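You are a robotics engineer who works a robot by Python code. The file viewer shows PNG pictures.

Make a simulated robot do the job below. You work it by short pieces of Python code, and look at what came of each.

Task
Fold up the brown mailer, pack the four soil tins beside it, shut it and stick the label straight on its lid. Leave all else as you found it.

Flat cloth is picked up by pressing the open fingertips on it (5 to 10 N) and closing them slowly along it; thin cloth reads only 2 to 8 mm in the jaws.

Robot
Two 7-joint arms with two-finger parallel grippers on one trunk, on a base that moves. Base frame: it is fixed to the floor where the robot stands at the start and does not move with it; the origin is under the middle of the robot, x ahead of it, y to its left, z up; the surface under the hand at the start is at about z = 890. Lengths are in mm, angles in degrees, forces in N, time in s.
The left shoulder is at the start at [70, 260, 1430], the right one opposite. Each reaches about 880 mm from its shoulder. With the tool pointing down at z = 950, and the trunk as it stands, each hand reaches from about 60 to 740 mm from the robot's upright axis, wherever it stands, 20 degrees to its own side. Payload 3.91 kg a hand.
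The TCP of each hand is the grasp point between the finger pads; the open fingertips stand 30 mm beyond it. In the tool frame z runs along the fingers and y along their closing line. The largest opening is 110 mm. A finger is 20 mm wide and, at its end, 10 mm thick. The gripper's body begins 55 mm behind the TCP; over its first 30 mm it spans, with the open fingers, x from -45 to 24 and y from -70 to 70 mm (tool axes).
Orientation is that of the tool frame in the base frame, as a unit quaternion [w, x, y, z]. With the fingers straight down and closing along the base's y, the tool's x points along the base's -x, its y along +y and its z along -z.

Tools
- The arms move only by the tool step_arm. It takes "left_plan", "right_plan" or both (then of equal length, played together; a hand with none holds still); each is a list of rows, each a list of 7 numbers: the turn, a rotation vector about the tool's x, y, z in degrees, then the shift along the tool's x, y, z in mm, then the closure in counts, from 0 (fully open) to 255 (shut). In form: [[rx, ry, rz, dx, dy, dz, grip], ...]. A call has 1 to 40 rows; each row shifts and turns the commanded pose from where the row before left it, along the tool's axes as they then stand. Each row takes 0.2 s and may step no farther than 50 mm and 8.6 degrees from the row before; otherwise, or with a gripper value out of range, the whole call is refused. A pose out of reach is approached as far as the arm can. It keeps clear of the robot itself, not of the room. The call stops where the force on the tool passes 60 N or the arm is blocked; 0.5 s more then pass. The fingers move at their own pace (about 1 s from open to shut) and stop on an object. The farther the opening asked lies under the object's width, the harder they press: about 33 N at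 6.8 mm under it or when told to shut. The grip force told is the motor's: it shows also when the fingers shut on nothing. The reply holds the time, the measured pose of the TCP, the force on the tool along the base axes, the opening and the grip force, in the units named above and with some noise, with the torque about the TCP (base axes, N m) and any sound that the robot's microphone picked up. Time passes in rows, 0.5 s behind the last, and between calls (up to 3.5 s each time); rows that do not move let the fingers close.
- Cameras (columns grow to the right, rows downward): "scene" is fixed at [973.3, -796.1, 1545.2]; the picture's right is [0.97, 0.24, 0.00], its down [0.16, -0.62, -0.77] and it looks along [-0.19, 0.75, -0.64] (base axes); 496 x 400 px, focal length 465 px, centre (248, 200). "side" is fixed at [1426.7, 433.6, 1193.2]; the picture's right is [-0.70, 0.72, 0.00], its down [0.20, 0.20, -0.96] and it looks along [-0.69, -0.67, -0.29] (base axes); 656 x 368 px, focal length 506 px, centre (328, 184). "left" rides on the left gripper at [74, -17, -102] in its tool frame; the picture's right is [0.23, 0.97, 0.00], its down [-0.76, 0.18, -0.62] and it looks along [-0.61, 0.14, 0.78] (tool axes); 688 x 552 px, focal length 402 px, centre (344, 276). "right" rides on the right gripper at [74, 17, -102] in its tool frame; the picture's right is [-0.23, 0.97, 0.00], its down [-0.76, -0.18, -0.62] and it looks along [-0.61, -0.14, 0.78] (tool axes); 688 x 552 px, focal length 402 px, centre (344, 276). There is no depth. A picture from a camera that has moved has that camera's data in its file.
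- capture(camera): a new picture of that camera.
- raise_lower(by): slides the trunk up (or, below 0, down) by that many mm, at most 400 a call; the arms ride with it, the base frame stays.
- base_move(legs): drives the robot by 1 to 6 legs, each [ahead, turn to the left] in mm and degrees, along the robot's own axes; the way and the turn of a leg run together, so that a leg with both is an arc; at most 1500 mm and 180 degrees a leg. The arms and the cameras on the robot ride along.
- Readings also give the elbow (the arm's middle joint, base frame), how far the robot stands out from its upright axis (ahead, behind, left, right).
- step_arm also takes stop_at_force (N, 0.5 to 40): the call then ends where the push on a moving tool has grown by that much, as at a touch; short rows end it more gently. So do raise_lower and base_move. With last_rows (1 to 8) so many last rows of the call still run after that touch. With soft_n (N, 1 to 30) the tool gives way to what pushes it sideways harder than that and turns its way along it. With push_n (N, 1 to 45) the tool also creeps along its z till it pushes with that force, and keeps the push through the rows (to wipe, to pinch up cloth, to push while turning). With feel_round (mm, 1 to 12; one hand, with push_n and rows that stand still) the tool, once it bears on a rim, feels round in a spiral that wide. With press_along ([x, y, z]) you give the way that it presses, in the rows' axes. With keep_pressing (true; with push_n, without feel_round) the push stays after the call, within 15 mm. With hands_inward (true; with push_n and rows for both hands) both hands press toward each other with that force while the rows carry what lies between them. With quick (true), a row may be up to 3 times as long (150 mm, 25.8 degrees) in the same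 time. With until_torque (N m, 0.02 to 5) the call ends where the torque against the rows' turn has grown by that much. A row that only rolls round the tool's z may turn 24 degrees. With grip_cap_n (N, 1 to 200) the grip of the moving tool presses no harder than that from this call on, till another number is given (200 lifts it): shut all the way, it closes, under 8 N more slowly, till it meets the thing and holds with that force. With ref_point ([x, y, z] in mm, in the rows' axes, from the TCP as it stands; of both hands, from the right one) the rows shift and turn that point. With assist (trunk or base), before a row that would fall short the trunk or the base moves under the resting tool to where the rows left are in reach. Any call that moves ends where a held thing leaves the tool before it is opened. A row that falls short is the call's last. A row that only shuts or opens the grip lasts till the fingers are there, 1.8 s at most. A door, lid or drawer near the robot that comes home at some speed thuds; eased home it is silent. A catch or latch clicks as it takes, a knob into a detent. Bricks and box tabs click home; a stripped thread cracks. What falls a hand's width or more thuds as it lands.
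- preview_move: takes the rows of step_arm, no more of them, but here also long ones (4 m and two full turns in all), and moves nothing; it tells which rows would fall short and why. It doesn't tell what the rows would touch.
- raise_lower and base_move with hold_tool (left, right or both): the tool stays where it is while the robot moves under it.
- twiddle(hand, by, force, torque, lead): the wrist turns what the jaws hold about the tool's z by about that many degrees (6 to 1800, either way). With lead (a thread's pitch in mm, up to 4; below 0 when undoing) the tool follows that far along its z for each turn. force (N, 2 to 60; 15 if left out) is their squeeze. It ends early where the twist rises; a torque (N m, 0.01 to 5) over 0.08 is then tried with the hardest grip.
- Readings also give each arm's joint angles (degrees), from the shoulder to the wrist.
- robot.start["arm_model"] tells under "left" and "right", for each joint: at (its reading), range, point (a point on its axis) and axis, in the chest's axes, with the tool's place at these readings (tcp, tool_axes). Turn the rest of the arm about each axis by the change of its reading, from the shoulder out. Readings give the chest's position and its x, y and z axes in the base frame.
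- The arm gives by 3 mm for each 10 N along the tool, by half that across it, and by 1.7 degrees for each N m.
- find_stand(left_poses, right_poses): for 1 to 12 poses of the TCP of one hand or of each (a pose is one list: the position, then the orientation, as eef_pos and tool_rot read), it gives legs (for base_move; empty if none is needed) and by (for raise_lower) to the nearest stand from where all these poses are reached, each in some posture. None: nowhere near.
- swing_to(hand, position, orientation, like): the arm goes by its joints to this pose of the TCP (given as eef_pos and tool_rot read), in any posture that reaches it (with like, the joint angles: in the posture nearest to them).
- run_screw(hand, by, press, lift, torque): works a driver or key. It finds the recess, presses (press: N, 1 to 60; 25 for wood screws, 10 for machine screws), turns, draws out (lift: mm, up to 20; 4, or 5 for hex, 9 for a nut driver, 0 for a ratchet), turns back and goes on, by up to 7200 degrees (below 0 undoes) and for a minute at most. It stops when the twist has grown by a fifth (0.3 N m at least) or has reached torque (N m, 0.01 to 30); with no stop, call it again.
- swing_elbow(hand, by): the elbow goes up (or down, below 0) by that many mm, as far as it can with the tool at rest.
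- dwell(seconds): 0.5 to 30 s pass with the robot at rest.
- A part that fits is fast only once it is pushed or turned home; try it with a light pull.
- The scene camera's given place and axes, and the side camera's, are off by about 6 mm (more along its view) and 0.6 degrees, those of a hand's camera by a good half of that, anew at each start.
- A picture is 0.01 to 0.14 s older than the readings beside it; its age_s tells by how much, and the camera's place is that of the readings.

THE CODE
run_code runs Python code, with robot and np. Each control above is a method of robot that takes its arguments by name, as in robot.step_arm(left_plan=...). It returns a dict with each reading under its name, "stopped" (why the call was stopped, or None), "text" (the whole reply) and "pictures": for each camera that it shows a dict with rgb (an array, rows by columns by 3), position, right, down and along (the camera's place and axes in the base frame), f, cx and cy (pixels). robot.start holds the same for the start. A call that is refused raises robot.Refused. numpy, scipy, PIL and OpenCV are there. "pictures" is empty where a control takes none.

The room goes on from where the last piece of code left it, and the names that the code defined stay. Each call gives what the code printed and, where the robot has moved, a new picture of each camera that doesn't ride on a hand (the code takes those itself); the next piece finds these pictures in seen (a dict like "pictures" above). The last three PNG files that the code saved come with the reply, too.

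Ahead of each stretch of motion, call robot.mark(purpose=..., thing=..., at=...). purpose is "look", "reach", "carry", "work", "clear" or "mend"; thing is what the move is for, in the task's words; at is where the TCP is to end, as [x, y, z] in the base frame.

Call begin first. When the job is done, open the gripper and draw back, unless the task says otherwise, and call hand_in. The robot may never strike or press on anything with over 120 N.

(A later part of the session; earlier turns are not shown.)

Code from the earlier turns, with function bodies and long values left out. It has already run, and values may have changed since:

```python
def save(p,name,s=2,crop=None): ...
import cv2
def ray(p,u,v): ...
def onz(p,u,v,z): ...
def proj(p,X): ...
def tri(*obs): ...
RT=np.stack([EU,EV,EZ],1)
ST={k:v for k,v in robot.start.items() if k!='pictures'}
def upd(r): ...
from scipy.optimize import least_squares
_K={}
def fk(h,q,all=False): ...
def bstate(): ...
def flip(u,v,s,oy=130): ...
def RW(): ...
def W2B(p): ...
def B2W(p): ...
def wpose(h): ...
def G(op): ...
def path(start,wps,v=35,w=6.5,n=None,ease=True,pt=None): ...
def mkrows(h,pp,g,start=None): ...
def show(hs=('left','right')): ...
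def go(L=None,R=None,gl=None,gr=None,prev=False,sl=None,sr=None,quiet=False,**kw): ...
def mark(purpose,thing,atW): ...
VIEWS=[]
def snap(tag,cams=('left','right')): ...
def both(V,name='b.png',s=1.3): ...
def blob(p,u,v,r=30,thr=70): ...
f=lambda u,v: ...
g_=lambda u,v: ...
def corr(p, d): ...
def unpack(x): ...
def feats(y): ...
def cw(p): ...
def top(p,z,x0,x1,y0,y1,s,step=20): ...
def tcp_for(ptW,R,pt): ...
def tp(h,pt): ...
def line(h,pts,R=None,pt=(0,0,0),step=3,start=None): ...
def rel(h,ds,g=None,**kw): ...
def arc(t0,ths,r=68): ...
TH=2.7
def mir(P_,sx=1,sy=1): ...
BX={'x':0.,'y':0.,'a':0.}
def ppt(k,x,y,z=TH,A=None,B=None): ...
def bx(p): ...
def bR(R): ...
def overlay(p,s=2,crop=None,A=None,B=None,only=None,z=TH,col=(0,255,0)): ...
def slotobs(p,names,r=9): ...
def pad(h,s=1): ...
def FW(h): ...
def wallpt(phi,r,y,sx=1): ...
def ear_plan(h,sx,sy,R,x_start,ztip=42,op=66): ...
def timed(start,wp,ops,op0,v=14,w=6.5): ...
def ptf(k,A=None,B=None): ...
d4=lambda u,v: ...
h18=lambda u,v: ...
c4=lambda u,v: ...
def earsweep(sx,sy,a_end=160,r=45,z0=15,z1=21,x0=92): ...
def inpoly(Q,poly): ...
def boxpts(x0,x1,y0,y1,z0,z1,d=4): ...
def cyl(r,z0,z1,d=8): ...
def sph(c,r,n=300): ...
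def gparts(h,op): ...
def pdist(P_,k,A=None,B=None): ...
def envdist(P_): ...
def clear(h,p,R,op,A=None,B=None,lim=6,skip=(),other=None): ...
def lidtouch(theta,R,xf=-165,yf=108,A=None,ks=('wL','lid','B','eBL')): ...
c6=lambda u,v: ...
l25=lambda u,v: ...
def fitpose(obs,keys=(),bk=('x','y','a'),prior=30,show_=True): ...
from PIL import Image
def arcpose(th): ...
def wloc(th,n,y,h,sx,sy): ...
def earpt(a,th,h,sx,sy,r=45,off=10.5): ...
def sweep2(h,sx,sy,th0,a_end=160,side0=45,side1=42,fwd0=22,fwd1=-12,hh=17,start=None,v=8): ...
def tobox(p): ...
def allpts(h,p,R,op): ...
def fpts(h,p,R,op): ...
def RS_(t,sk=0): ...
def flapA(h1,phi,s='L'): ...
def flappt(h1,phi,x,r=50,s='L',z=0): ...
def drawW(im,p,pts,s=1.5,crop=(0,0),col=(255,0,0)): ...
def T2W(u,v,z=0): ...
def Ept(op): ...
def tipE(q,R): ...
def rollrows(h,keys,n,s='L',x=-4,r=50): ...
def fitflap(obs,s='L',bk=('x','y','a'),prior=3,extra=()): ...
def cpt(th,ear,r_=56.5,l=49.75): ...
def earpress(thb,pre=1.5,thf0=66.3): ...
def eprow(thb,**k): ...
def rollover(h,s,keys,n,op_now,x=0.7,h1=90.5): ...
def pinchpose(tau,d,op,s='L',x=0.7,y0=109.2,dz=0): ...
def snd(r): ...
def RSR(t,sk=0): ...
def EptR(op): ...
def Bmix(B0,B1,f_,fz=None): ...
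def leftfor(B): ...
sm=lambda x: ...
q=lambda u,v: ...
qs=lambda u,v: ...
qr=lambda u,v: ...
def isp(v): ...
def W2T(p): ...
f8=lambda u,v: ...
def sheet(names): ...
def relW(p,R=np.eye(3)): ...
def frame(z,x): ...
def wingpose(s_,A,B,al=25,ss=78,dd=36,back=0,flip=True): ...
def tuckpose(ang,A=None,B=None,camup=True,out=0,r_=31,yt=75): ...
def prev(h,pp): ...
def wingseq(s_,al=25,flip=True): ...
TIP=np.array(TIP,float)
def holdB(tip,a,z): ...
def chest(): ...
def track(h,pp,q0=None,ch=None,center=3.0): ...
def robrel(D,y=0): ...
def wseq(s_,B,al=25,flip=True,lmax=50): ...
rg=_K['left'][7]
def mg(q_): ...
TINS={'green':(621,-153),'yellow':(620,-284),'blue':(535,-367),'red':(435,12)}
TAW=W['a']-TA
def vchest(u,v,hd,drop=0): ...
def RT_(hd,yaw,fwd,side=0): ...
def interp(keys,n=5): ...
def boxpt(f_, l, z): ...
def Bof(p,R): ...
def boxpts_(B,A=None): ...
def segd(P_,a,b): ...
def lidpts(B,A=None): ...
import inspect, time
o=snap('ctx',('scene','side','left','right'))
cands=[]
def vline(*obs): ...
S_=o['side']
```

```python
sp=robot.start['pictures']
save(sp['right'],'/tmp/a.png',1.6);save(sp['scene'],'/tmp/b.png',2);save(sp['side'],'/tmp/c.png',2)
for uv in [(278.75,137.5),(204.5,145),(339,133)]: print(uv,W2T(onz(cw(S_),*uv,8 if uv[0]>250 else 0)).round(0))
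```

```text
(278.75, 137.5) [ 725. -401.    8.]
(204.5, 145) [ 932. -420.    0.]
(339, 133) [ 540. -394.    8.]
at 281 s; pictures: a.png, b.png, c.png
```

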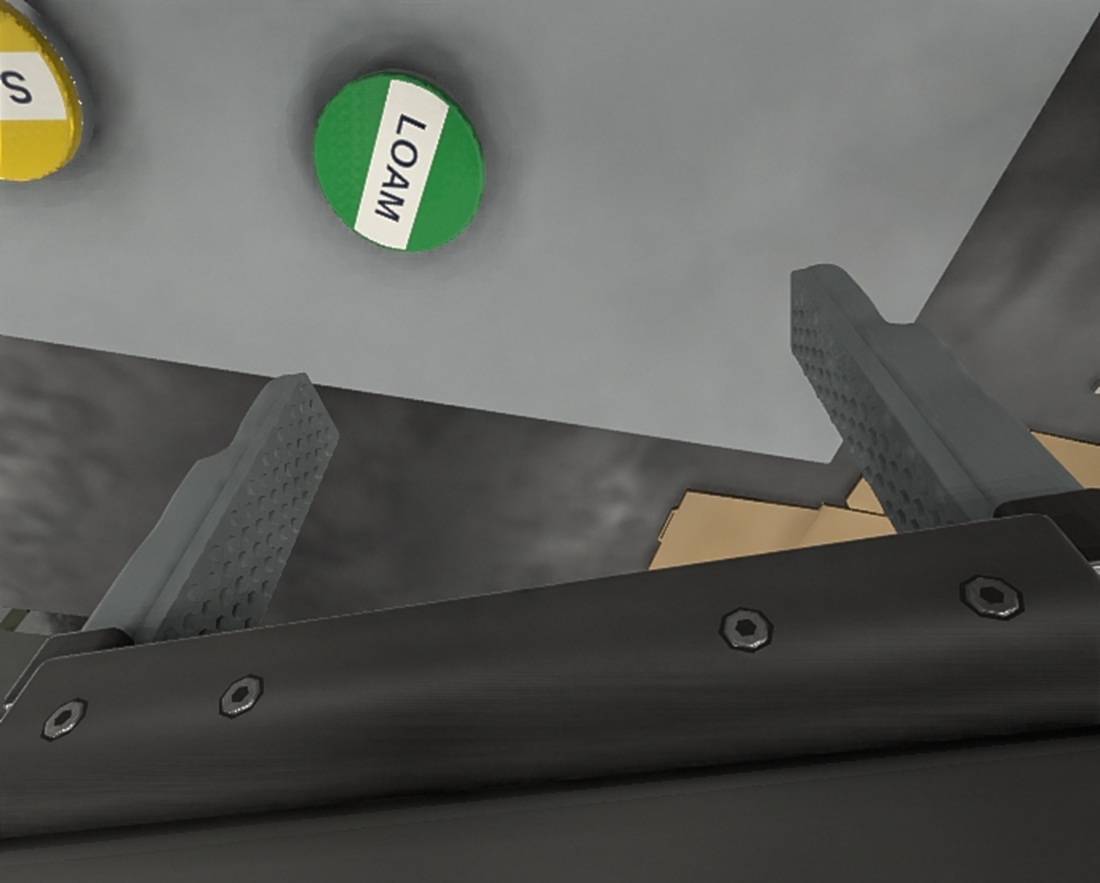

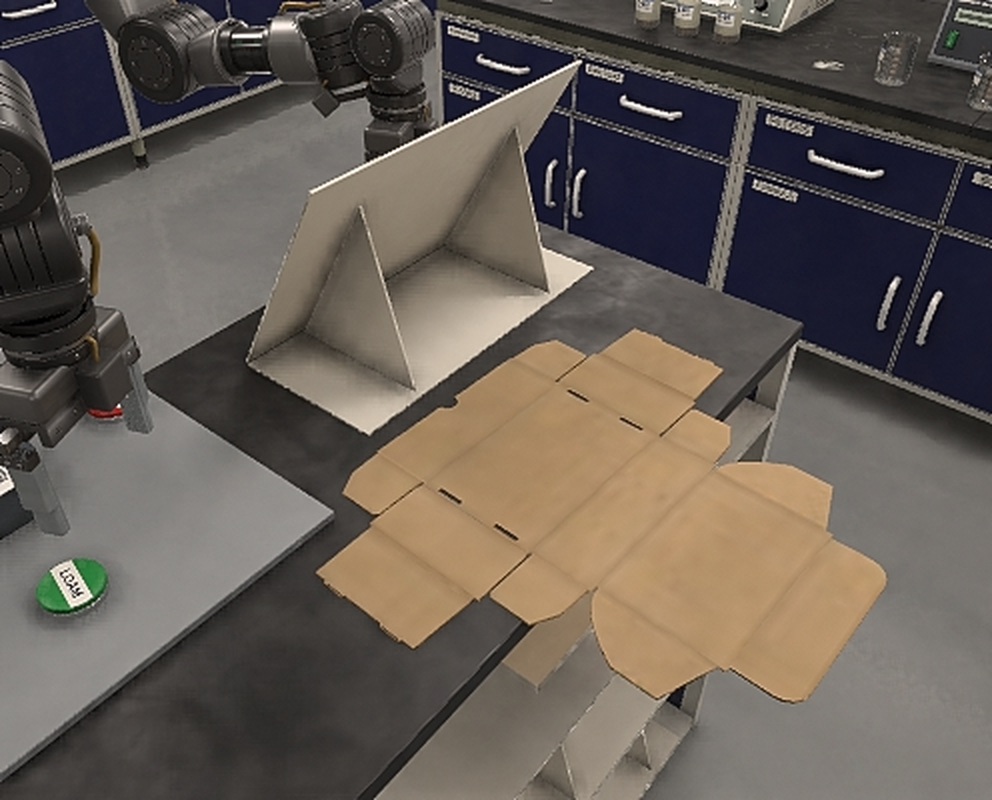

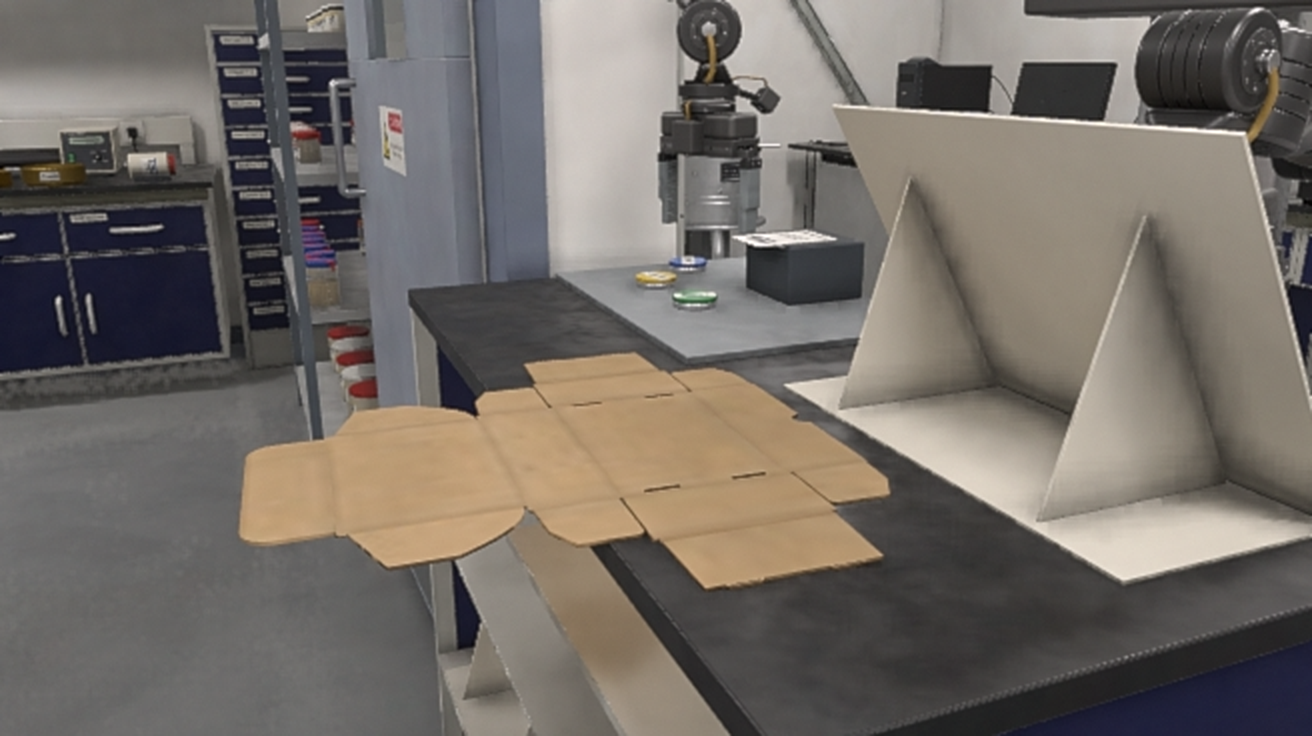

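```python
OBS={'wall':(515,800,-600,-435,-900,2000),'door':(790,850,-1500,-585,-900,2000),'farjamb':(1795,3000,-600,-450,-900,2000),'block':(420,530,-280,-130,0,86),'stand':(380,640,150,584,0,272)}
def W2Tn(P_):
    T=W2B(P_)@RT;T=np.array(T);T[...,2]-=891.3;return T
def boxd(T,b):
    d=np.stack([np.maximum(b[0]-T[:,0],T[:,0]-b[1]),np.maximum(b[2]-T[:,1],T[:,1]-b[3]),np.maximum(b[4]-T[:,2],T[:,2]-b[5])],1)
    return np.where((d<0).all(1),d.max(1),np.linalg.norm(np.maximum(d,0),axis=1))
def armpts(pts):
    P_=[];r_=[]
    for a,b,ra,rb in ((pts[1],pts[3],65,72),(pts[3],pts[5],72,58),(pts[5],pts[6],58,48)):
        for t_ in np.linspace(0,1,9): P_.append(a+(b-a)*t_);r_.append(ra+(rb-ra)*t_)
    return np.array(P_),np.array(r_)
def roomd(h,pts,pR=None,op=60,keys=('wall','door','farjamb')):
    P_,r_=armpts(pts)
    if pR is not None:
        g_=allpts(h,pR[0],pR[1],op)[::7];P_=np.vstack([P_,g_]);r_=np.r_[r_,np.zeros(len(g_))]
    T=W2Tn(P_);return min((boxd(T,OBS[k])-r_).min() for k in keys)
tr_=track('left',[wpose('left')])[0]
print(W2Tn(tr_[2]).round(0),tr_[0].round(0),W2T(B2W(ST['left_elbow'])).round(0),[np.linalg.norm(tr_[2][i+1]-tr_[2][i]).round(0) for i in range(6)],np.linalg.norm(tr_[2][6]-wpose('left')[0]))
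bT=W2T([BX['x'],BX['y'],0]);print(bT)
def wingtest(u,v,hd,B=BX,drop=0,al=25,verbose=False):
    ch=vchest(u,v,hd,drop);res=[]
    for h,s_ in (('left','R'),('right','L')):
        seq=wseq(s_,B,al);q0=[100,45,-120,120,-60,0,-90 if h=='left' else 90]
        q0=np.array(q0,float)
        t_=track(h,[seq[0]]*2+interp(seq,2),q0,ch)[1:]
        Q=np.array([a[0] for a in t_]);e=max(a[1] for a in t_);d=min(roomd(h,a[2]) for a in t_)
        res.append((round(e,1),int(min(mg(x).min() for x in Q)),int(d)))
        if verbose:
            for a in t_[::3]: print(h,a[0].round(0),round(a[1],1),W2T(a[2][3]).round(0),W2T(a[2][5]).round(0))
    return res
t0=time.time();print(wingtest(1350,-82,153,verbose=True),time.time()-t0)
```

```text
[[1245.   47.  540.]
 [1244.  -25.  540.]
 [1162. -103.  546.]
 [ 951. -266.  550.]
 [ 929.  -47.  467.]
 [ 947.  -46.  392.]
 [ 939.  -46.  338.]] [  95.   44. -117.  134.  -70.  -21.   -4.] [ 945. -261.  569.] [np.float64(72.0), np.float64(114.0), np.float64(267.0), np.float64(234.0), np.float64(78.0), np.float64(55.0)] 134.97810646790842
[815.7 188.9   0. ]
left [  86.   14. -116.   51.  -47.   32. -132.] 0.0 [ 808. -174.  503.] [653.  19. 347.]
left [  81.   23.  -99.   69.  -52.    6. -111.] 0.0 [ 799. -231.  479.] [702.   6. 347.]
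left [ 77.  26. -92.  81. -55. -13. -85.] 0.0 [ 801. -246.  460.] [751.  11. 347.]
left [ 77.  21. -92.  85. -61. -27. -54.] 0.0 [ 805. -218.  457.] [797.  38. 347.]
left [  83.   11. -103.   81.  -68.  -29.  -16.] 0.0 [ 819. -148.  487.] [831.  86. 347.]
left [  78.   13. -103.   92.  -67.  -49.  -10.] 0.0 [ 819. -165.  455.] [882.  60. 313.]
left [ 63.  18. -93.  98. -56. -75. -28.] 0.0 [ 837. -211.  373.] [925.  38. 268.]
left [  72.   12. -123.   98.  -31.  -84.  -23.] 0.0 [ 831. -171.  411.] [958.  21. 213.]
left [  69.    2. -133.   89.  -51.  -95.    9.] 0.0 [ 867. -114.  387.] [980.  10. 151.]
right [ 77.   2. -50.   2. -79. -14. 172.] 0.5 [1068.  340.  474.] [856. 421. 347.]
right [ 72.   3. -10.   2. -70. -51. 172.] 46.1 [1085.  363.  452.] [848. 425. 337.]
right [ 70.   0.   5.   2. -51. -65. 172.] 92.9 [1082.  352.  441.] [823. 416. 328.]
right [ 71. -12.   0.   2.  -3. -73. 172.] 124.8 [1048.  273.  453.] [767. 337. 337.]
right [ 40.  -2. -49.  79.  73. -99. 159.] 0.0 [1160.  265.  265.] [908. 238. 347.]
right [ 28.  -8. -41.  89.  82. -76. 143.] 0.1 [1199.  206.  224.] [959. 212. 313.]
right [ 11. -15. -27.  98.  55. -53. 150.] 0.0 [1270.  126.  191.] [1002.  190.  268.]
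right [  1. -16. -21.  98.  34. -33. 161.] 0.0 [1324.   95.  181.] [1035.  173.  213.]
right [ -5. -18. -13.  92.  18. -11. 165.] 0.0 [1349.   69.  183.] [1057.  162.  151.]
[(0.0, 13, 116), (124.8, 0, 592)] 1.051795482635498
at 281 s; pictures: none, as the robot has not moved
```

```python
ql=np.array([86,14,-116,51,-47,32,-132.])
pl,Rl=fk('left',ql);print(pl.round(0),Rl.round(2))
for sg in ([1,1,1,1,1,1,1],[1,1,1,1,1,-1,1],[1,1,1,1,1,1,-1],[1,1,1,1,1,-1,-1]):
    p_,R_=fk('right',ql*sg);print(sg,p_.round(0),R_[:,0].round(2),R_[:,2].round(2))
print(_K['right'][7].T,_K['left'][7].T)
```

```text
[ 666.  140. -366.] [[-0.  -1.  -0. ]
 [-0.9  0.  -0.4]
 [ 0.4  0.  -0.9]]
[1, 1, 1, 1, 1, 1, 1] [ 666. -140. -366.] [-0.   0.9  0.4] [-0.   0.4 -0.9]
[1, 1, 1, 1, 1, -1, 1] [ 794. -288. -320.] [ 0.3  0.9 -0.2] [ 0.7 -0.3 -0.7]
[1, 1, 1, 1, 1, 1, -1] [ 666. -140. -366.] [-1.  -0.1 -0. ] [-0.   0.4 -0.9]
[1, 1, 1, 1, 1, -1, -1] [ 794. -288. -320.] [-0.7 -0.1 -0.7] [ 0.7 -0.3 -0.7]
[[ -66.  -23. -147.    2.  -84. -115. -172.]
 [ 170.  147.  147.  144.   84.  115.  172.]] [[ -66.  -23. -147.    2.  -84. -115. -172.]
 [ 170.  147.  147.  144.   84.  115.  172.]]
at 281 s; pictures: none, as the robot has not moved
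```

```python
def wingtest(u,v,hd,B=BX,drop=0,al=25,verbose=False,hs=(('left','R'),('right','L'))):
    ch=vchest(u,v,hd,drop);res=[]
    for h,s_ in hs:
        seq=wseq(s_,B,al);seq=[seq[i] for i in (0,2,4,6,8,10,12)]
        q0=np.array([86,25,-116,70,-50,20,-125.])
        t_=track(h,[seq[0]]*2+seq,q0,ch)[2:]
        Q=np.array([a[0] for a in t_]);e=max(a[1] for a in t_);d=min(roomd(h,a[2]) for a in t_) if h=='left' else 999
        res.append((round(e,1),int(min(mg(x).min() for x in Q)),int(d)))
        if verbose:
            for a in t_: print(h,a[0].round(0),round(a[1],1),W2T(a[2][3]).round(0),W2T(a[2][5]).round(0))
    return res
t0=time.time()
for bear in (-27,-17,-7,3):
  for D in (540,600,660):
    u,v=bT[0]+D*np.cos(np.radians(bear)),bT[1]+D*np.sin(np.radians(bear))
    print('bear',bear,'D',D,int(u),int(v),[(hd,wingtest(u,v,hd)) for hd in (150,165,180)])
print(time.time()-t0)
```

```text
bear -27 D 540 1296 -56 [(150, [(16.3, 0, 107), (0.0, 10, 999)]), (165, [(0.0, 9, 118), (36.0, 0, 999)]), (180, [(12.1, 0, 139), (65.5, 0, 999)])]
bear -27 D 600 1350 -83 [(150, [(0.0, 14, 118), (0.0, 7, 999)]), (165, [(0.1, 0, 145), (0.0, 9, 999)]), (180, [(51.4, 0, 171), (35.5, 0, 999)])]
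bear -27 D 660 1403 -110 [(150, [(0.0, 2, 142), (17.0, 0, 999)]), (165, [(54.6, 0, 159), (0.0, 10, 999)]), (180, [(97.0, 0, 227), (0.0, 9, 999)])]
bear -17 D 540 1332 31 [(150, [(0.0, 2, 116), (6.7, 0, 999)]), (165, [(0.1, 4, 133), (86.0, 0, 999)]), (180, [(3.5, 0, 150), (108.7, 0, 999)])]
bear -17 D 600 1389 13 [(150, [(0.1, 3, 135), (0.0, 10, 999)]), (165, [(0.1, 5, 151), (41.1, 0, 999)]), (180, [(49.8, 0, 189), (78.4, 0, 999)])]
bear -17 D 660 1446 -4 [(150, [(0.0, 10, 153), (151.0, 0, 999)]), (165, [(46.9, 0, 181), (0.0, 11, 999)]), (180, [(124.8, 0, 258), (44.0, 0, 999)])]
bear -7 D 540 1351 123 [(150, [(0.1, 15, 134), (14.6, 0, 999)]), (165, [(0.0, 18, 149), (32.9, 0, 999)]), (180, [(0.1, 1, 183), (97.1, 0, 999)])]
bear -7 D 600 1411 115 [(150, [(0.0, 18, 159), (0.0, 0, 999)]), (165, [(0.0, 7, 182), (5.4, 0, 999)]), (180, [(46.9, 0, 227), (69.3, 0, 999)])]
bear -7 D 660 1470 108 [(150, [(0.0, 8, 190), (25.0, 0, 999)]), (165, [(31.1, 0, 224), (0.0, 9, 999)]), (180, [(111.0, 0, 279), (33.3, 0, 999)])]
bear 3 D 540 1354 217 [(150, [(0.0, 15, 160), (32.4, 0, 999)]), (165, [(0.0, 20, 176), (52.8, 0, 999)]), (180, [(0.0, 4, 211), (98.5, 0, 999)])]
bear 3 D 600 1414 220 [(150, [(0.0, 16, 195), (46.4, 0, 999)]), (165, [(0.0, 7, 216), (1.8, 0, 999)]), (180, [(39.9, 0, 260), (26.2, 0, 999)])]
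bear 3 D 660 1474 223 [(150, [(0.0, 4, 237), (75.7, 0, 999)]), (165, [(33.0, 0, 265), (1.5, 0, 999)]), (180, [(90.4, 0, 312), (1.7, 0, 999)])]
16.597568035125732
at 281 s; pictures: none, as the robot has not moved
```

```python
MAT=8.;PITCH={'red':32,'blue':30,'green':15,'yellow':15}
SLOT={'red':(-31,36),'blue':(-31,-36),'green':(28,36),'yellow':(28,-36)}
def tinpose(c,hd,pitch,z0,yaw=-180):
    # c: W centre of the tin (xy); lowest finger corner 2 mm over z0; pad centre on the tin's axis
    R=RT_(hd,yaw,pitch);a=np.radians(pitch)
    zt=z0+2+9.5*np.sin(a)   # tip centre height
    back=(z0+9-zt)/np.cos(a) # point of the finger axis at mid height of the tin
    tip=np.array([c[0],c[1],z0+9.])+R[:,2]*back
    return tip-R@TIP,R
HB=(BX['a']+TAW+180)%360;print(HB)
def packtest(u,v,hd,drop,h='left',hds=None,verbose=False,yaw=-180):
    ch=vchest(u,v,hd,drop);q0=np.array(ST[h+'_joint angles'],float);res={}
    sh=W2T(B2W(ch[0]+ch[1]@[70,260 if h=='left' else -260,0]))
    cur=track(h,[(lambda a:(a[0]+[0,0,200],a[1]))(tinpose(bx([28,0,0]),HB,15,TH,yaw))]*2,q0,ch)[-1][0]
    for k in ('red','blue','yellow','green'):
        hdp=np.degrees(np.arctan2(TINS[k][1]-sh[1],TINS[k][0]-sh[0]))%360+(hds or {}).get(k,0)
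        a=tinpose(T2W(*TINS[k]),hdp,PITCH[k],MAT,yaw);b=tinpose(bx([*SLOT[k],0]),HB,PITCH[k],TH,yaw)
        up=lambda x,z=100:(x[0]+[0,0,z],x[1])
        seq=interp([up(b),up(a),a],2)+interp([up(a),up(b),b],2)
        t_=track(h,seq,cur,ch);cur=t_[-1][0]
        res[k]=(round(max(x[1] for x in t_),1),int(min(mg(x[0]).min() for x in t_)),int(min(roomd(h,x[2],s) for x,s in zip(t_,seq))))
        if verbose:
            for i in (3,7): print(k,round(hdp),t_[i][0].round(0),round(t_[i][1],1),W2T(t_[i][2][3]).round(0),W2T(t_[i][2][5]).round(0))
    return res
for st in [(1252,-32,153,0),(1240,236,180,0),(1240,236,180,100),(1240,236,195,100),(1240,200,170,100),(1240,150,165,0),(1240,150,165,100),(1240,100,153,0),(1240,100,153,100)]:
    print(st,packtest(*st))
packtest(1252,-32,153,0,verbose=True);packtest(1240,236,180,100,verbose=True)
```

```text
153.09785540274152
(1252, -32, 153, 0) {'red': (0.0, 8, 133), 'blue': (0.0, 11, -93), 'yellow': (0.0, 13, -89), 'green': (0.0, 12, -20)}
(1240, 236, 180, 0) {'red': (20.9, 0, 221), 'blue': (12.1, 0, 27), 'yellow': (0.0, 15, 91), 'green': (0.0, 15, 121)}
(1240, 236, 180, 100) {'red': (0.0, 15, 215), 'blue': (0.0, 17, 27), 'yellow': (0.0, 13, 83), 'green': (0.0, 15, 113)}
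(1240, 236, 195, 100) {'red': (47.2, 0, 248), 'blue': (159.7, 0, 24), 'yellow': (0.0, 16, 96), 'green': (0.0, 12, 168)}
(1240, 200, 170, 100) {'red': (0.0, 12, 209), 'blue': (0.0, 11, 27), 'yellow': (0.0, 8, 48), 'green': (0.0, 11, 68)}
(1240, 150, 165, 0) {'red': (0.0, 9, 193), 'blue': (0.0, 13, 7), 'yellow': (0.0, 13, 15), 'green': (0.0, 13, 39)}
(1240, 150, 165, 100) {'red': (0.0, 10, 178), 'blue': (0.0, 11, -1), 'yellow': (0.0, 9, 11), 'green': (0.0, 13, 32)}
(1240, 100, 153, 0) {'red': (0.0, 7, 156), 'blue': (0.0, 10, -28), 'yellow': (0.0, 11, -25), 'green': (0.0, 12, 16)}
(1240, 100, 153, 100) {'red': (0.0, 8, 145), 'blue': (0.0, 6, -31), 'yellow': (0.0, 4, -25), 'green': (0.0, 5, 7)}
red 159 [ 61.  22. -85.  38. -33. -19. -81.] 0.0 [ 737. -189.  368.] [542. -29. 201.]
red 159 [ 55.  -2. -96.  74. -57. -62. -30.] 0.0 [817. -53. 324.] [907. 183. 196.]
blue 194 [ 43.  67. -80.  81. -31. -33. -49.] 0.0 [ 809. -476.  417.] [ 640. -341.  205.]
blue 194 [ 58.   8. -99.  84. -59. -58. -26.] 0.0 [ 777. -106.  338.] [868. 122. 200.]
yellow 187 [ 51.  64. -86.  93. -49. -29. -37.] 0.0 [ 789. -457.  423.] [ 675. -278.  224.]
yellow 187 [  66.    4. -108.   88.  -67.  -38.   -8.] 0.0 [767. -77. 378.] [874. 119. 219.]
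green 170 [ 58.  51. -90.  91. -54. -32. -42.] 0.0 [ 749. -376.  402.] [ 676. -163.  224.]
green 170 [  64.   -6. -105.   76.  -69.  -37.   -9.] 0.0 [808. -19. 371.] [906. 183. 219.]
red 177 [ 73.   9. -87.  27. -43. -14. -83.] 0.0 [808. -54. 331.] [550.   6. 201.]
red 177 [  76.    5. -113.  115.  -67.  -54.  -11.] 0.0 [805. -27. 338.] [907. 183. 196.]
blue 208 [ 70.  41. -83.  34. -45. -12. -74.] 0.0 [ 884. -251.  339.] [ 630. -316.  205.]
blue 208 [  72.   20. -105.  116.  -61.  -51.  -32.] 0.0 [ 824. -125.  323.] [868. 122. 200.]
yellow 205 [ 76.  49. -95.  62. -60. -11. -52.] 0.0 [ 907. -289.  372.] [ 670. -260.  224.]
yellow 205 [  82.   15. -114.  119.  -66.  -34.  -16.] 0.0 [803. -96. 376.] [874. 119. 219.]
green 193 [ 78.  43. -98.  77. -62. -16. -44.] 0.0 [ 879. -258.  374.] [ 675. -140.  224.]
green 193 [  83.    1. -117.  118.  -68.  -33.   -2.] 0.0 [796.  -4. 384.] [906. 183. 219.]
at 281 s; pictures: none, as the robot has not moved
```

```python
save(o['side'],'/tmp/a.png',8,(305,100,445,165));save(o['scene'],'/tmp/b.png',5,(0,170,120,330))
for i,p_ in enumerate(VIEWS):
    if p_['cam'] in('left','right'):
        c_=cw(p_);X=T2W(500,-205,84)
        if (X-c_['position'])@c_['along']>50:
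            u,v=proj(c_,X)
            if 0<u<688 and 0<v<330: print(i,p_['cam'],p_['tag'],W2T(c_['position']).round(0),int(u),int(v))
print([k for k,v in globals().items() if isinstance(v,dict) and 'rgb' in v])
```

```text
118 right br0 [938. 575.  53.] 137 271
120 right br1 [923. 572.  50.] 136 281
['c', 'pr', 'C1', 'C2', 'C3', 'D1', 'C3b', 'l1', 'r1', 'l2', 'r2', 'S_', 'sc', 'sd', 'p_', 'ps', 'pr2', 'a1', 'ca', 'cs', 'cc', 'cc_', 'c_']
at 281 s; pictures: a.png, b.png
```

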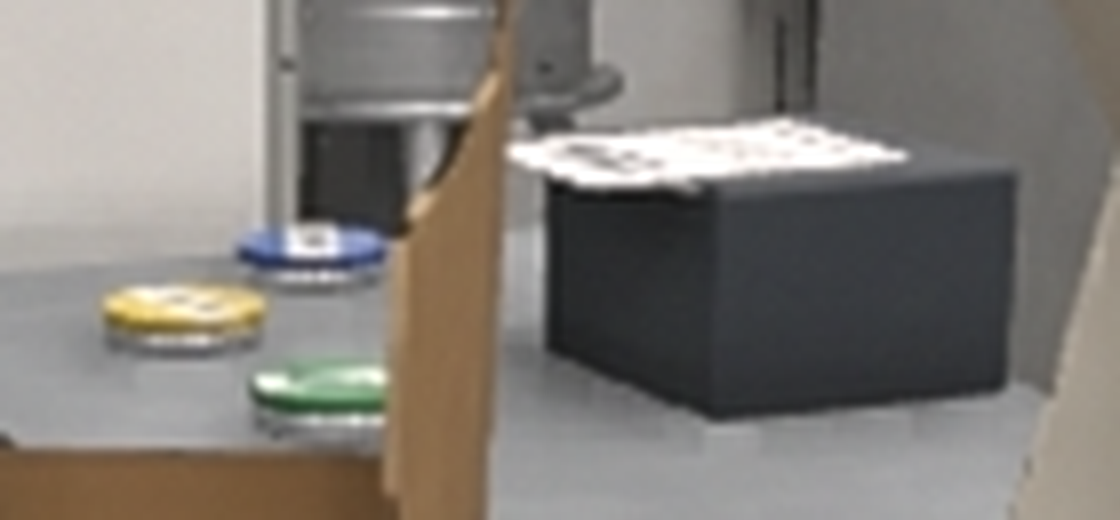

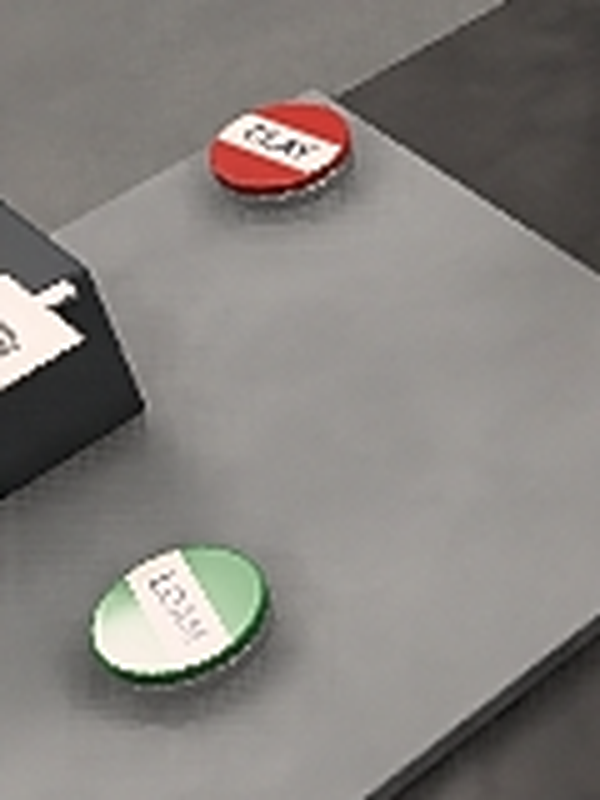

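```python
cs_=cw(o['scene'])
for uv in [(697/2,722/2),(640/2,785/2)]: print(W2T(onz(cs_,*uv,-891.3)).round(0))
for uv in [(801/2,338/2),(362/2,795/2)]: print(W2T(onz(cs_,*uv,0)).round(0))
for st in [(1250,236,179,60),(1250,236,179,100),(1250,236,179,140),(1265,236,179,100),(1265,236,179,140),(1280,236,179,140),(1280,236,179,180),(1321,236,179,200),(1321,236,179,260)]:
    print(st,packtest(*st))
print(ST['trunk travel left (down, up)'])
```

```text
[ 929.  631. -891.]
[ 911.  463. -891.]
[943. 596.   0.]
[ 932. -125.    0.]
(1250, 236, 179, 60) {'red': (0.4, 0, 222), 'blue': (0.1, 14, 27), 'yellow': (0.0, 14, 88), 'green': (0.0, 15, 119)}
(1250, 236, 179, 100) {'red': (0.0, 15, 216), 'blue': (0.0, 17, 27), 'yellow': (0.0, 13, 86), 'green': (0.0, 15, 118)}
(1250, 236, 179, 140) {'red': (0.0, 14, 218), 'blue': (0.0, 14, 27), 'yellow': (0.0, 12, 86), 'green': (0.0, 13, 118)}
(1265, 236, 179, 100) {'red': (0.3, 0, 227), 'blue': (0.1, 15, 26), 'yellow': (0.0, 13, 93), 'green': (0.0, 15, 130)}
(1265, 236, 179, 140) {'red': (0.1, 15, 224), 'blue': (0.0, 16, 26), 'yellow': (0.0, 13, 93), 'green': (0.0, 14, 130)}
(1280, 236, 179, 140) {'red': (2.8, 0, 233), 'blue': (0.1, 14, 26), 'yellow': (0.0, 13, 97), 'green': (0.0, 15, 142)}
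(1280, 236, 179, 180) {'red': (0.1, 15, 233), 'blue': (0.1, 15, 26), 'yellow': (0.0, 11, 97), 'green': (0.0, 13, 143)}
(1321, 236, 179, 200) {'red': (29.3, 0, 257), 'blue': (163.7, 0, 25), 'yellow': (357.9, 0, 96), 'green': (199.1, 0, 223)}
(1321, 236, 179, 260) {'red': (23.3, 0, 264), 'blue': (168.0, 0, 25), 'yellow': (233.0, 0, 96), 'green': (211.8, 0, 223)}
[-943.0, -3.0]
at 281 s; pictures: none, as the robot has not moved
```

```python
cS=cw(S_)
f8=lambda x,y:(305+x/8,100+y/8)
print('block foot',[W2T(onz(cS,*f8(*a),8)).round(0).tolist() for a in [(548,345),(712,418),(1008,388)]])
Xc,e_=tri((cS,*f8(714,197)),(cs_,88/5,170+268/5));print('top corner',W2T(Xc).round(0),e_)
print('foot by scene',W2T(onz(cs_,145/5,170+407/5,8)).round(0))
Xl,e_=tri((cS,*f8(580,188)),(cs_,85/5,170+338/5));print('label corner',W2T(Xl).round(0),e_)
print('label',[W2T(onz(cS,*f8(*a),Xl[2])).round(0).tolist() for a in [(505,150),(580,188),(910,155),(795,120)]])
print('tins scene',[W2T(onz(cs_,x/5,170+y/5,22)).round(0).tolist() for x,y in [(281,145),(180,609)]])
print('tins side',[W2T(onz(cS,*f8(x,y),22)).round(0).tolist() for x,y in [(312,243),(186,301),(335,377)]])
```

```text
block foot [[510.0, -228.0, 8.0], [512.0, -112.0, 8.0], [403.0, -112.0, 8.0]]
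top corner [ 517. -104.   81.] [2.3, 2.3]
foot by scene [ 510. -102.    8.]
label corner [ 552. -125.   83.] [2.8, 2.8]
label [[549.0, -186.0, 83.0], [559.0, -114.0, 83.0], [435.0, -126.0, 83.0], [433.0, -201.0, 83.0]]
tins scene [[434.0, 12.0, 22.0], [619.0, -153.0, 22.0]]
tins side [[540.0, -359.0, 22.0], [621.0, -281.0, 22.0], [622.0, -154.0, 22.0]]
at 281 s; pictures: none, as the robot has not moved
```

```python
OBS['block']=(403,555,-228,-104,0,84)
def hdir(hd,dn=0): a=np.radians(hd-TAW);d=np.radians(dn);return np.array([np.cos(a)*np.cos(d),np.sin(a)*np.cos(d),-np.sin(d)])
def labR(hd,dn,camleft): return frame(hdir(hd,dn),hdir(hd+(90 if camleft else -90)))
def scan(h,p,R,ch,n=40,seed=0):
    rs=np.random.RandomState(seed);out=[]
    for i in range(n):
        q0=rg[:,0]+(rg[:,1]-rg[:,0])*(0.1+0.8*rs.rand(7));a=track(h,[(p,R)]*2,q0,ch)[-1]
        if a[1]<0.5 and not any(np.abs(a[0]-b[0]).max()<8 for b in out): out.append(a)
    return sorted(out,key=lambda a:-mg(a[0]).min())
for st in [(1350,-82,153,0),(1350,-82,153,150)]:
  ch=vchest(*st)
  for camleft in (True,False):
    R=labR(180,0,camleft);p=T2W(538,-160,83)-R@TIP
    R2=labR(HB,6,camleft);p2=bx([42,20,82])-R2@TIP
    for nm,(pp_,RR_) in (('pick',(p,R)),('place',(p2,R2))):
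        for a in scan('left',pp_,RR_,ch,14)[:3]: print(st[3],camleft,nm,a[0].round(0),int(mg(a[0]).min()),W2T(a[2][3]).round(0),int(roomd('left',a[2])))
```

```text
0 True pick [ 19.  11. -17.  54.  39.   6. -65.] 33 [1010. -269.  197.] 170
0 True pick [ 18.   7.  -6.  56.  31.  10. -74.] 29 [1024. -254.  192.] 180
0 True pick [ 17.   2.   8.  58.  20.  14. -86.] 24 [1037. -231.  189.] 192
0 True place [  5. -12. -49.  69.  51.   2. -86.] 10 [1170. -166.  180.] 335
0 True place [  60.  -14. -136.   71.  -45. -100.   89.] 9 [950. -45. 344.] 307
0 False pick [ 20.  13. -25.  53.  44.   3. 120.] 35 [1000. -277.  202.] 162
0 False pick [17.  0. 11. 59. 17. 15. 91.] 23 [1040. -224.  189.] 195
0 False pick [ 22. -10.  42.  59. -11.  15.  65.] 13 [1044. -168.  202.] 213
0 False place [  8. -11. -55.  68.  55.  -1.  98.] 12 [1154. -168.  180.] 335
0 False place [  4. -13. -47.  70.  49.   4.  92.] 9 [1177. -165.  180.] 335
0 False place [  60.  -15. -134.   69.  -52. -100.  -85.] 8 [955. -42. 340.] 310
150 True pick [ 17.  19. -21.  88.  42. -22. -78.] 41 [1001. -326.   54.] 136
150 True pick [ 15.  13. -11.  89.  35. -18. -84.] 36 [1021. -299.   43.] 157
150 True pick [ 14.   7.  -2.  90.  28. -16. -90.] 30 [1038. -268.   36.] 176
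150 True place [   8.  -11.  -56.   98.   61.  -18. -109.] 12 [1151. -164.   31.] 335
150 True place [  68.    0. -111.  100.  -44. -112.   64.] 2 [ 874. -100.  238.] 254
150 False pick [ 16.  19. -20.  88.  42. -21. 102.] 41 [1003. -323.   53.] 138
150 False pick [ 14.   5.   1.  90.  25. -15.  88.] 28 [1043. -258.   34.] 182
150 False pick [ 16.  -3.  13.  91.  15. -13.  80.] 20 [1058. -214.   35.] 201
150 False place [  8. -11. -56.  98.  61. -18.  71.] 12 [1151. -164.   31.] 335
150 False place [  69.   -0. -112.  101.  -41. -112. -118.] 3 [873. -98. 244.] 255
at 281 s; pictures: none, as the robot has not moved
```

```python
TINS.update(red=(434,12),green=(620,-153),yellow=(620,-283),blue=(537,-362))
PITCH.update(red=29,blue=29,green=14,yellow=14)
SLOT={'red':(-32,35.5),'blue':(-32,-35.5),'green':(28,35.5),'yellow':(28,-35.5)}
a=tinpose(T2W(*TINS['red']),177,29,MAT)
mark('reach','red soil tin (CLAY)',a[0])
r=upd(robot.base_move(legs=[[73,0]]));print(r['stopped'],bstate());snd(r)
r=upd(robot.raise_lower(by=-100));print(r['stopped'],ST['t']);show();print(W2T(tp('left',TIP)).round(0),W2T(tp('right',TIP)).round(0),ST['chest position'])
```

```text
None (np.float64(1242.6), np.float64(234.3), 178.7)
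[]
None 284.7
left tcp [-30.7 284.2 103.8] tip [-26.5 284.2  74.1] z [0.14, 0.0, -0.99] x [0.99, 0.04, 0.14] F [ 0.6 -0.6 -0.3] op 79.7 0.0 q [98, 43, -123, 134, -65, -22, -4]
right tcp [  11.4 -346.7  235.6] tip [  11.4 -342.5  205.9] z [0.0, 0.14, -0.99] x [0.97, 0.26, 0.04] F [-0.4  0.5 -0.2] op 26.2 0.2 q [117, 59, -114, 127, -74, 13, -36]
[841. -45.  75.] [833. 583. 206.] [1233.2, -292.0, 1331.7]
at 285 s; pictures: scene, side
```

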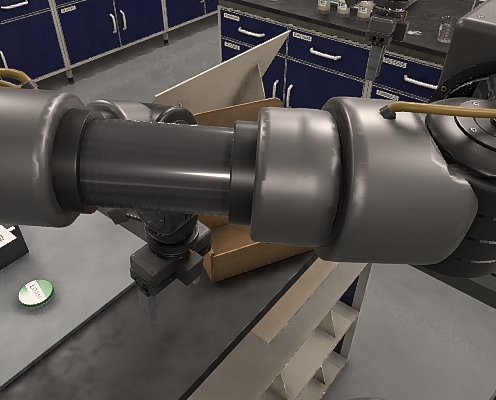

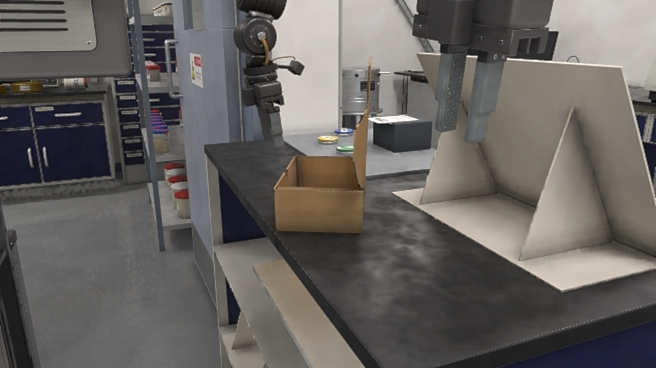

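```python
def chk(h,pp,op,A=None,B=None,step=1,lim=8,ch=None,q0=None,skip=(),pr=True):
    t_=track(h,pp,q0,ch);out=[]
    for i in range(0,len(pp),step):
        (p,R),(q_,e,pts)=pp[i],t_[i];P_,r_=armpts(pts)
        da=min((pdist(P_,k,A,B)-r_).min() for k in ('lid','tuck','wL','wR','F','oL','oR','B'))
        g_=W2Tn(allpts(h,p,R,op if np.isscalar(op) else op[i])[::5])
        dr=min(boxd(g_,OBS[k]).min() for k in ('block','wall'))
        dA=min((boxd(W2Tn(P_),OBS[k])-r_).min() for k in OBS)
        cl=clear(h,p,R,op if np.isscalar(op) else op[i],A,B,lim,skip)
        if pr: print(i,W2T(p+R@TIP).round(0),'q',q_.round(0).astype(int).tolist(),'e',round(e,1),'arm-box',int(da),'arm-room',int(dA),'hand-room',int(dr),cl)
    return t_
def tipw(x,d=(0,0,0)): return (x[0]+x[1]@TIP+np.array(d,float),x[1])
a=tinpose(T2W(*TINS['red']),177,29,MAT)
hov=tipw(a,-a[1][:,2]*45+[0,0,12])
pp=path(wpose('left'),[(T2W(650,-28,78),RT_(177,-180,22)),hov],v=45,pt=TIP)
t_=chk('left',pp,76);prev('left',pp)
```

```text
0 [816. -44.  76.] q [94, 45, -115, 130, -69, -21, -8] e 0.0 arm-box 151 arm-room 114 hand-room 233 []
1 [785. -41.  77.] q [93, 44, -113, 125, -69, -22, -12] e 0.0 arm-box 146 arm-room 116 hand-room 216 []
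2 [749. -38.  78.] q [92, 43, -111, 119, -68, -22, -18] e 0.0 arm-box 125 arm-room 118 hand-room 184 []
3 [709. -34.  78.] q [90, 42, -108, 113, -66, -23, -24] e 0.0 arm-box 104 arm-room 123 hand-room 145 []
4 [667. -30.  78.] q [88, 41, -104, 105, -65, -24, -30] e 0.0 arm-box 86 arm-room 129 hand-room 105 []
5 [625. -25.  78.] q [86, 38, -101, 97, -63, -24, -37] e 0.0 arm-box 75 arm-room 134 hand-room 69 []
6 [584. -18.  76.] q [84, 35, -98, 87, -62, -23, -44] e 0.0 arm-box 72 arm-room 118 hand-room 43 []
7 [545. -11.  74.] q [82, 31, -94, 76, -60, -22, -51] e 0.0 arm-box 78 arm-room 107 hand-room 41 []
8 [509.  -3.  71.] q [80, 26, -91, 65, -58, -21, -59] e 0.0 arm-box 88 arm-room 99 hand-room 47 []
9 [479.   5.  68.] q [78, 22, -88, 54, -56, -20, -67] e 0.0 arm-box 99 arm-room 92 hand-room 53 []
10 [454.  11.  66.] q [77, 17, -85, 43, -54, -19, -74] e 0.0 arm-box 101 arm-room 86 hand-room 59 []
left 11 every row is in reach
at 285 s; pictures: scene, side
```

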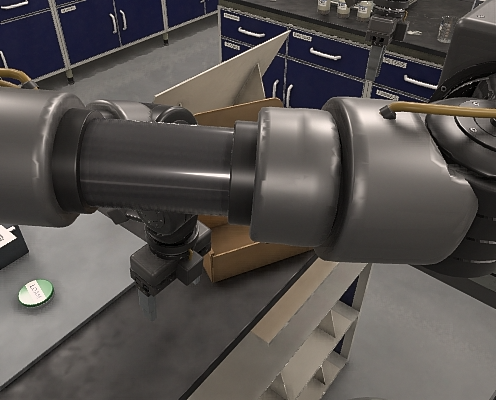

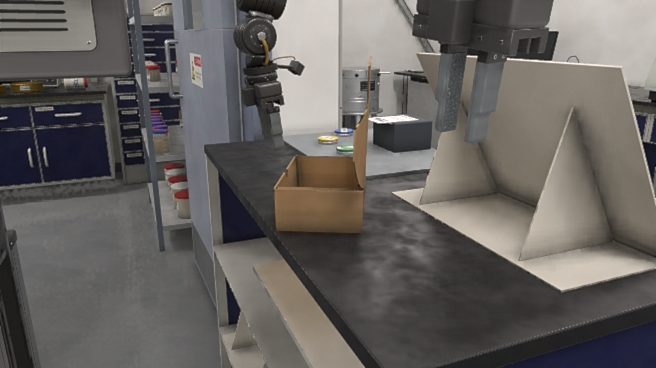

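```python
r=go(pp,None,gl=G(80));print(W2T(B2W(ST['left_elbow'])).round(0))
o=snap('red',('left',));pL=o['left']
def circ(c,rad,z): t_=np.linspace(0,2*np.pi,61);return np.c_[c[0]+rad*np.cos(t_),c[1]+rad*np.sin(t_),np.full(61,z)]
im=np.array(Image.fromarray(pL['rgb']).resize((1376,1104),Image.LANCZOS))
drawW(im,pL,circ(T2W(*TINS['red']),28.5,22),2,(0,0),(0,255,0));Image.fromarray(im).save('/tmp/a.png')
```

```text
rows 11 t 288.2 stopped: None {"left joints allow a turn about the tool's z of": [140.0, -360.0], 'stops so far': '1, the hardest at 104 N'}
left tcp [349.1 242.8  94.7] tip [363.5 242.7  68.4] z [0.48, -0.0, -0.88] x [0.88, -0.0, 0.48] F [ 0.1 -0.  -0.6] op 79.7 0.0 q [88, 14, -119, 48, -43, 0, -50]
right tcp [  11.8 -346.4  233.9] tip [  11.8 -342.3  204.2] z [0.0, 0.14, -0.99] x [0.97, 0.26, 0.04] F [0.8 0.2 0.7] op 26.2 0.1 q [116, 59, -114, 127, -74, 13, -36]
[795. -83. 410.]
at 288 s; pictures: scene, side, a.png
```

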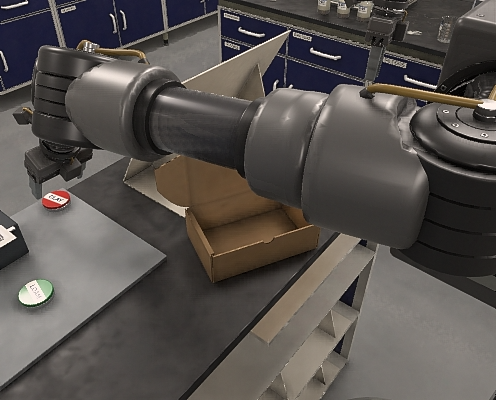

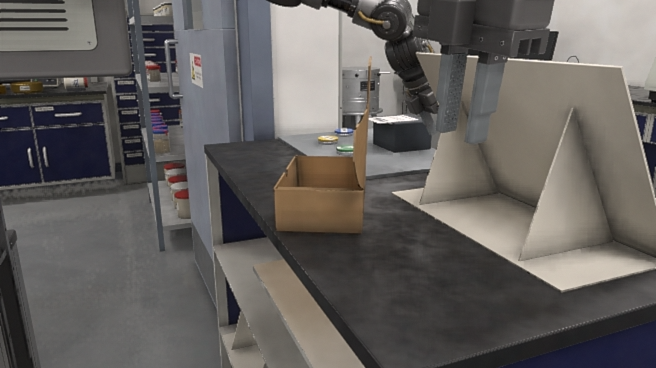

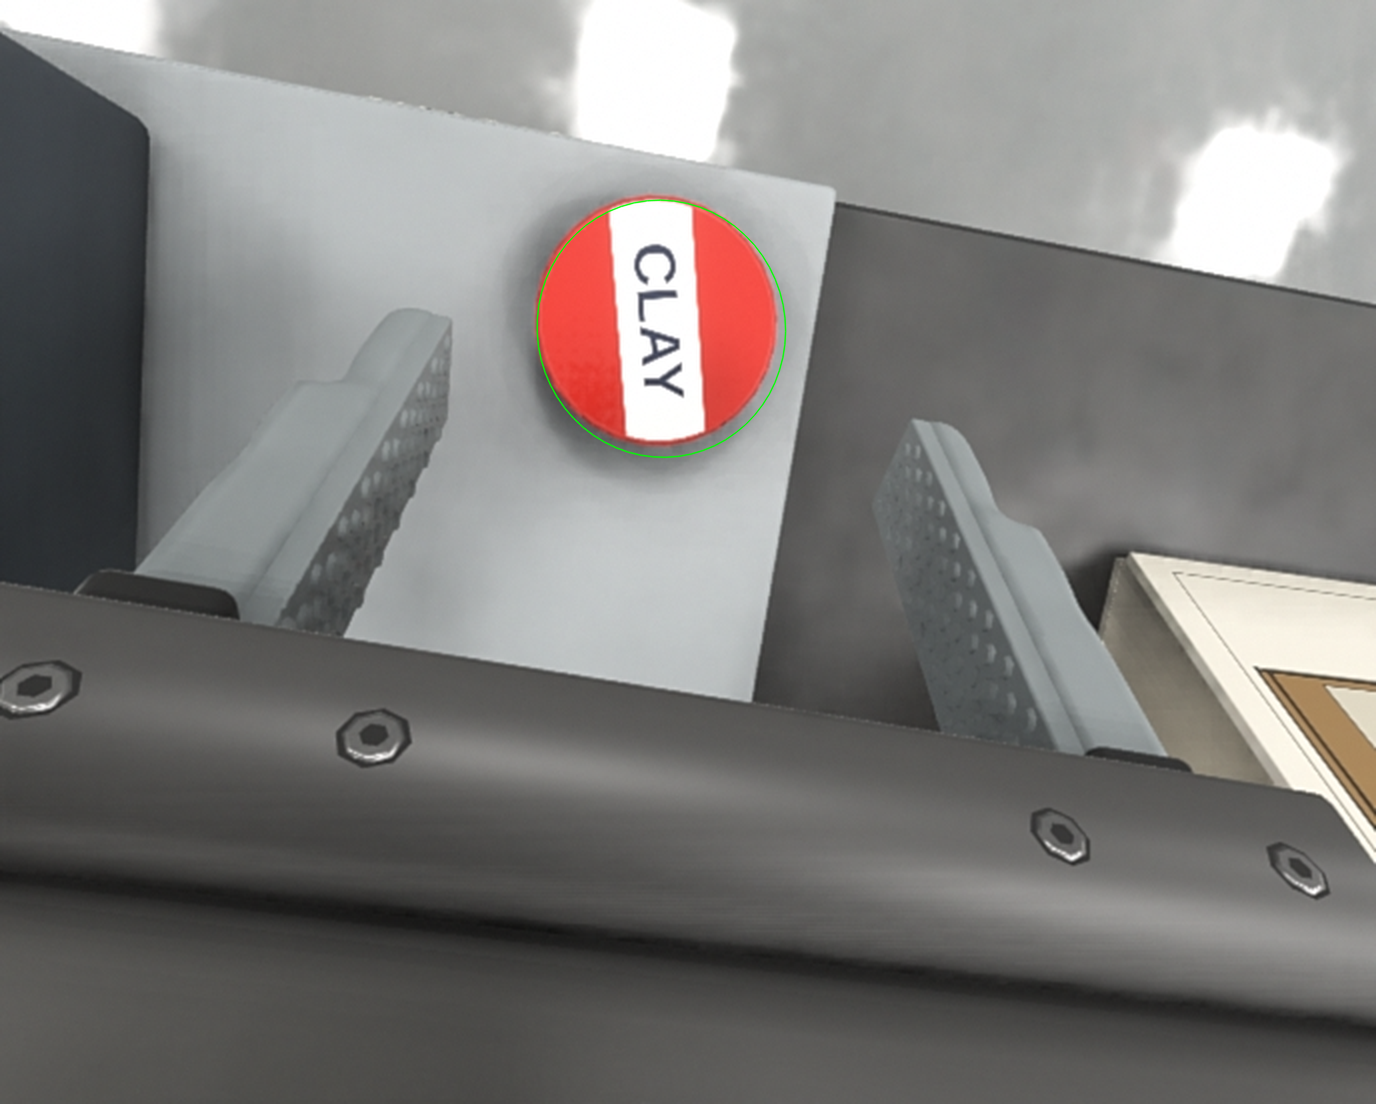

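```python
def fittin(p,c0,z=22,rad=28):
    c_=cw(p);hsv=cv2.cvtColor(p['rgb'],cv2.COLOR_RGB2HSV);m=(hsv[...,1]>110)&(hsv[...,2]>45)
    roi=np.zeros(m.shape,np.uint8);cv2.fillPoly(roi,[np.round(proj(c_,circ(c0,rad+12,z))).astype(np.int32)],1);m&=roi>0
    m=cv2.morphologyEx(m.astype(np.uint8),cv2.MORPH_OPEN,np.ones((2,2)))
    cn=np.vstack([k[:,0] for k in cv2.findContours(m,cv2.RETR_EXTERNAL,cv2.CHAIN_APPROX_NONE)[0] if len(k)>20])
    hull=cv2.convexHull(cn)[:,0];X=np.array([onz(c_,u+0.0,v+0.0,z)[:2] for u,v in hull])
    s=least_squares(lambda x:np.linalg.norm(X-x[:2],axis=1)-x[2],[c0[0],c0[1],rad],loss='soft_l1',f_scale=0.4)
    print('tin W',s.x.round(1),'T',W2T([*s.x[:2],z]).round(1),'rms',s.fun.std().round(2),len(X));return s.x
cr=fittin(pL,T2W(*TINS['red']))
c_=cw(pL)
print('mat corner',[W2T(onz(c_,835/2,189/2,z)).round(1) for z in (0,8)],'bench edge',W2T(onz(c_,840/2,204/2,0)).round(1),'block',W2T(onz(c_,149/2,128/2,8)).round(1),W2T(onz(c_,138/2,560/2,8)).round(1))
save(pL,'/tmp/a.png',5,(240,70,440,250))
```

```text
tin W [384.4 247.4  27.5] T [432.7  10.8  22. ] rms 0.09 44
mat corner [array([390.2,  51.5,   0. ]), array([392.6,  49.6,   8. ])] bench edge [393.5  53.4   0. ] block [ 406.9 -106.5    8. ] [ 505.3 -105.2    8. ]
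at 288 s; pictures: a.png
```

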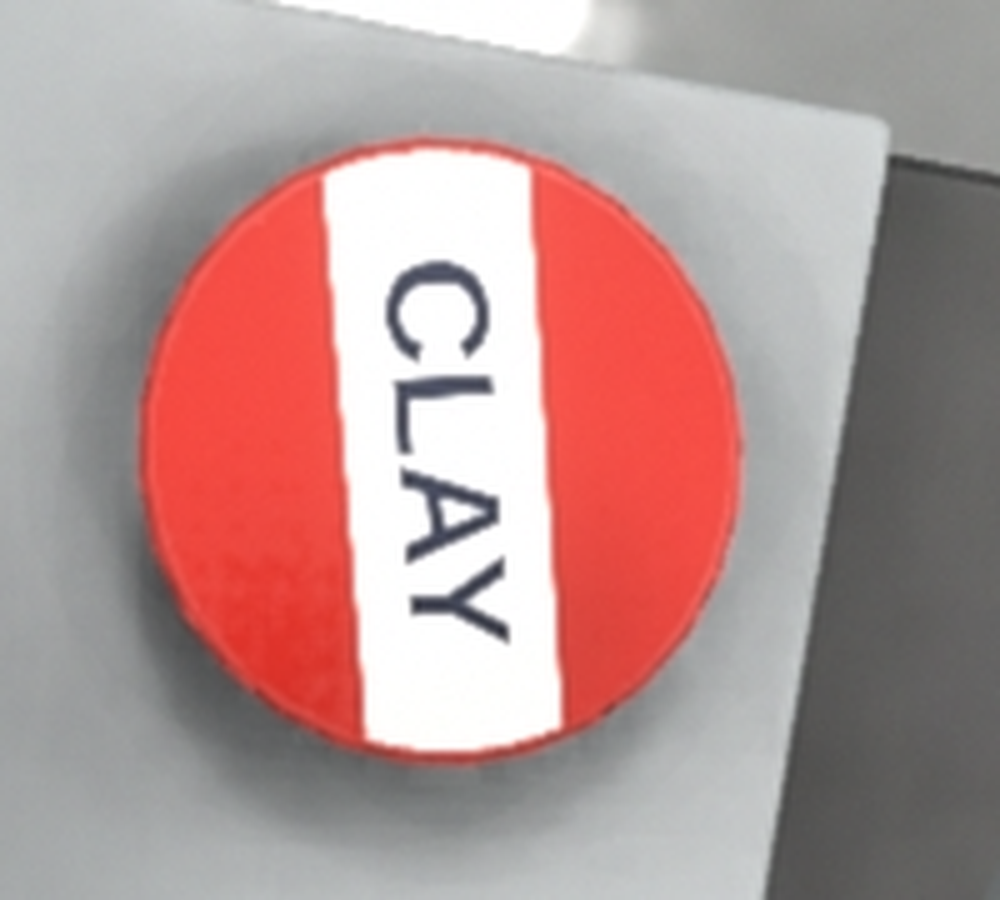

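```python
a=tinpose(cr,177,29,MAT)
pp=path(wpose('left'),[tipw(a)],v=16,pt=TIP);n=len(pp);print(n)
gl=list(np.linspace(G(76),G(66),n))+[G(48)]
r=go(pp+[pp[-1]],None,gl=gl,grip_cap_n=20);snd(r)
o=snap('redgrip',('left','side'));save(o['left'],'/tmp/a.png',1.5);print(a[0]+a[1]@TIP)
```

```text
5
rows 6 t 290.8 stopped: None {"left joints allow a turn about the tool's z of": [130.0, -240.0], 'stops so far': '1, the hardest at 104 N'}
left tcp [371.  248.7  39.8] tip [385.5 248.6  13.5] z [0.48, -0.0, -0.88] x [0.88, -0.01, 0.48] F [0.4 0.5 2.3] op 54.6 17.3 q [78, 4, -125, 20, -37, 13, -56]
right tcp [  11.6 -346.9  233.7] tip [  11.6 -342.8  204. ] z [0.0, 0.14, -0.99] x [0.97, 0.26, 0.04] F [ 0.7 -0.3  0.1] op 26.2 0.1 q [116, 59, -114, 127, -74, 13, -36]
[]
[385.7 247.4  14.6]
at 291 s; pictures: scene, side, a.png
```

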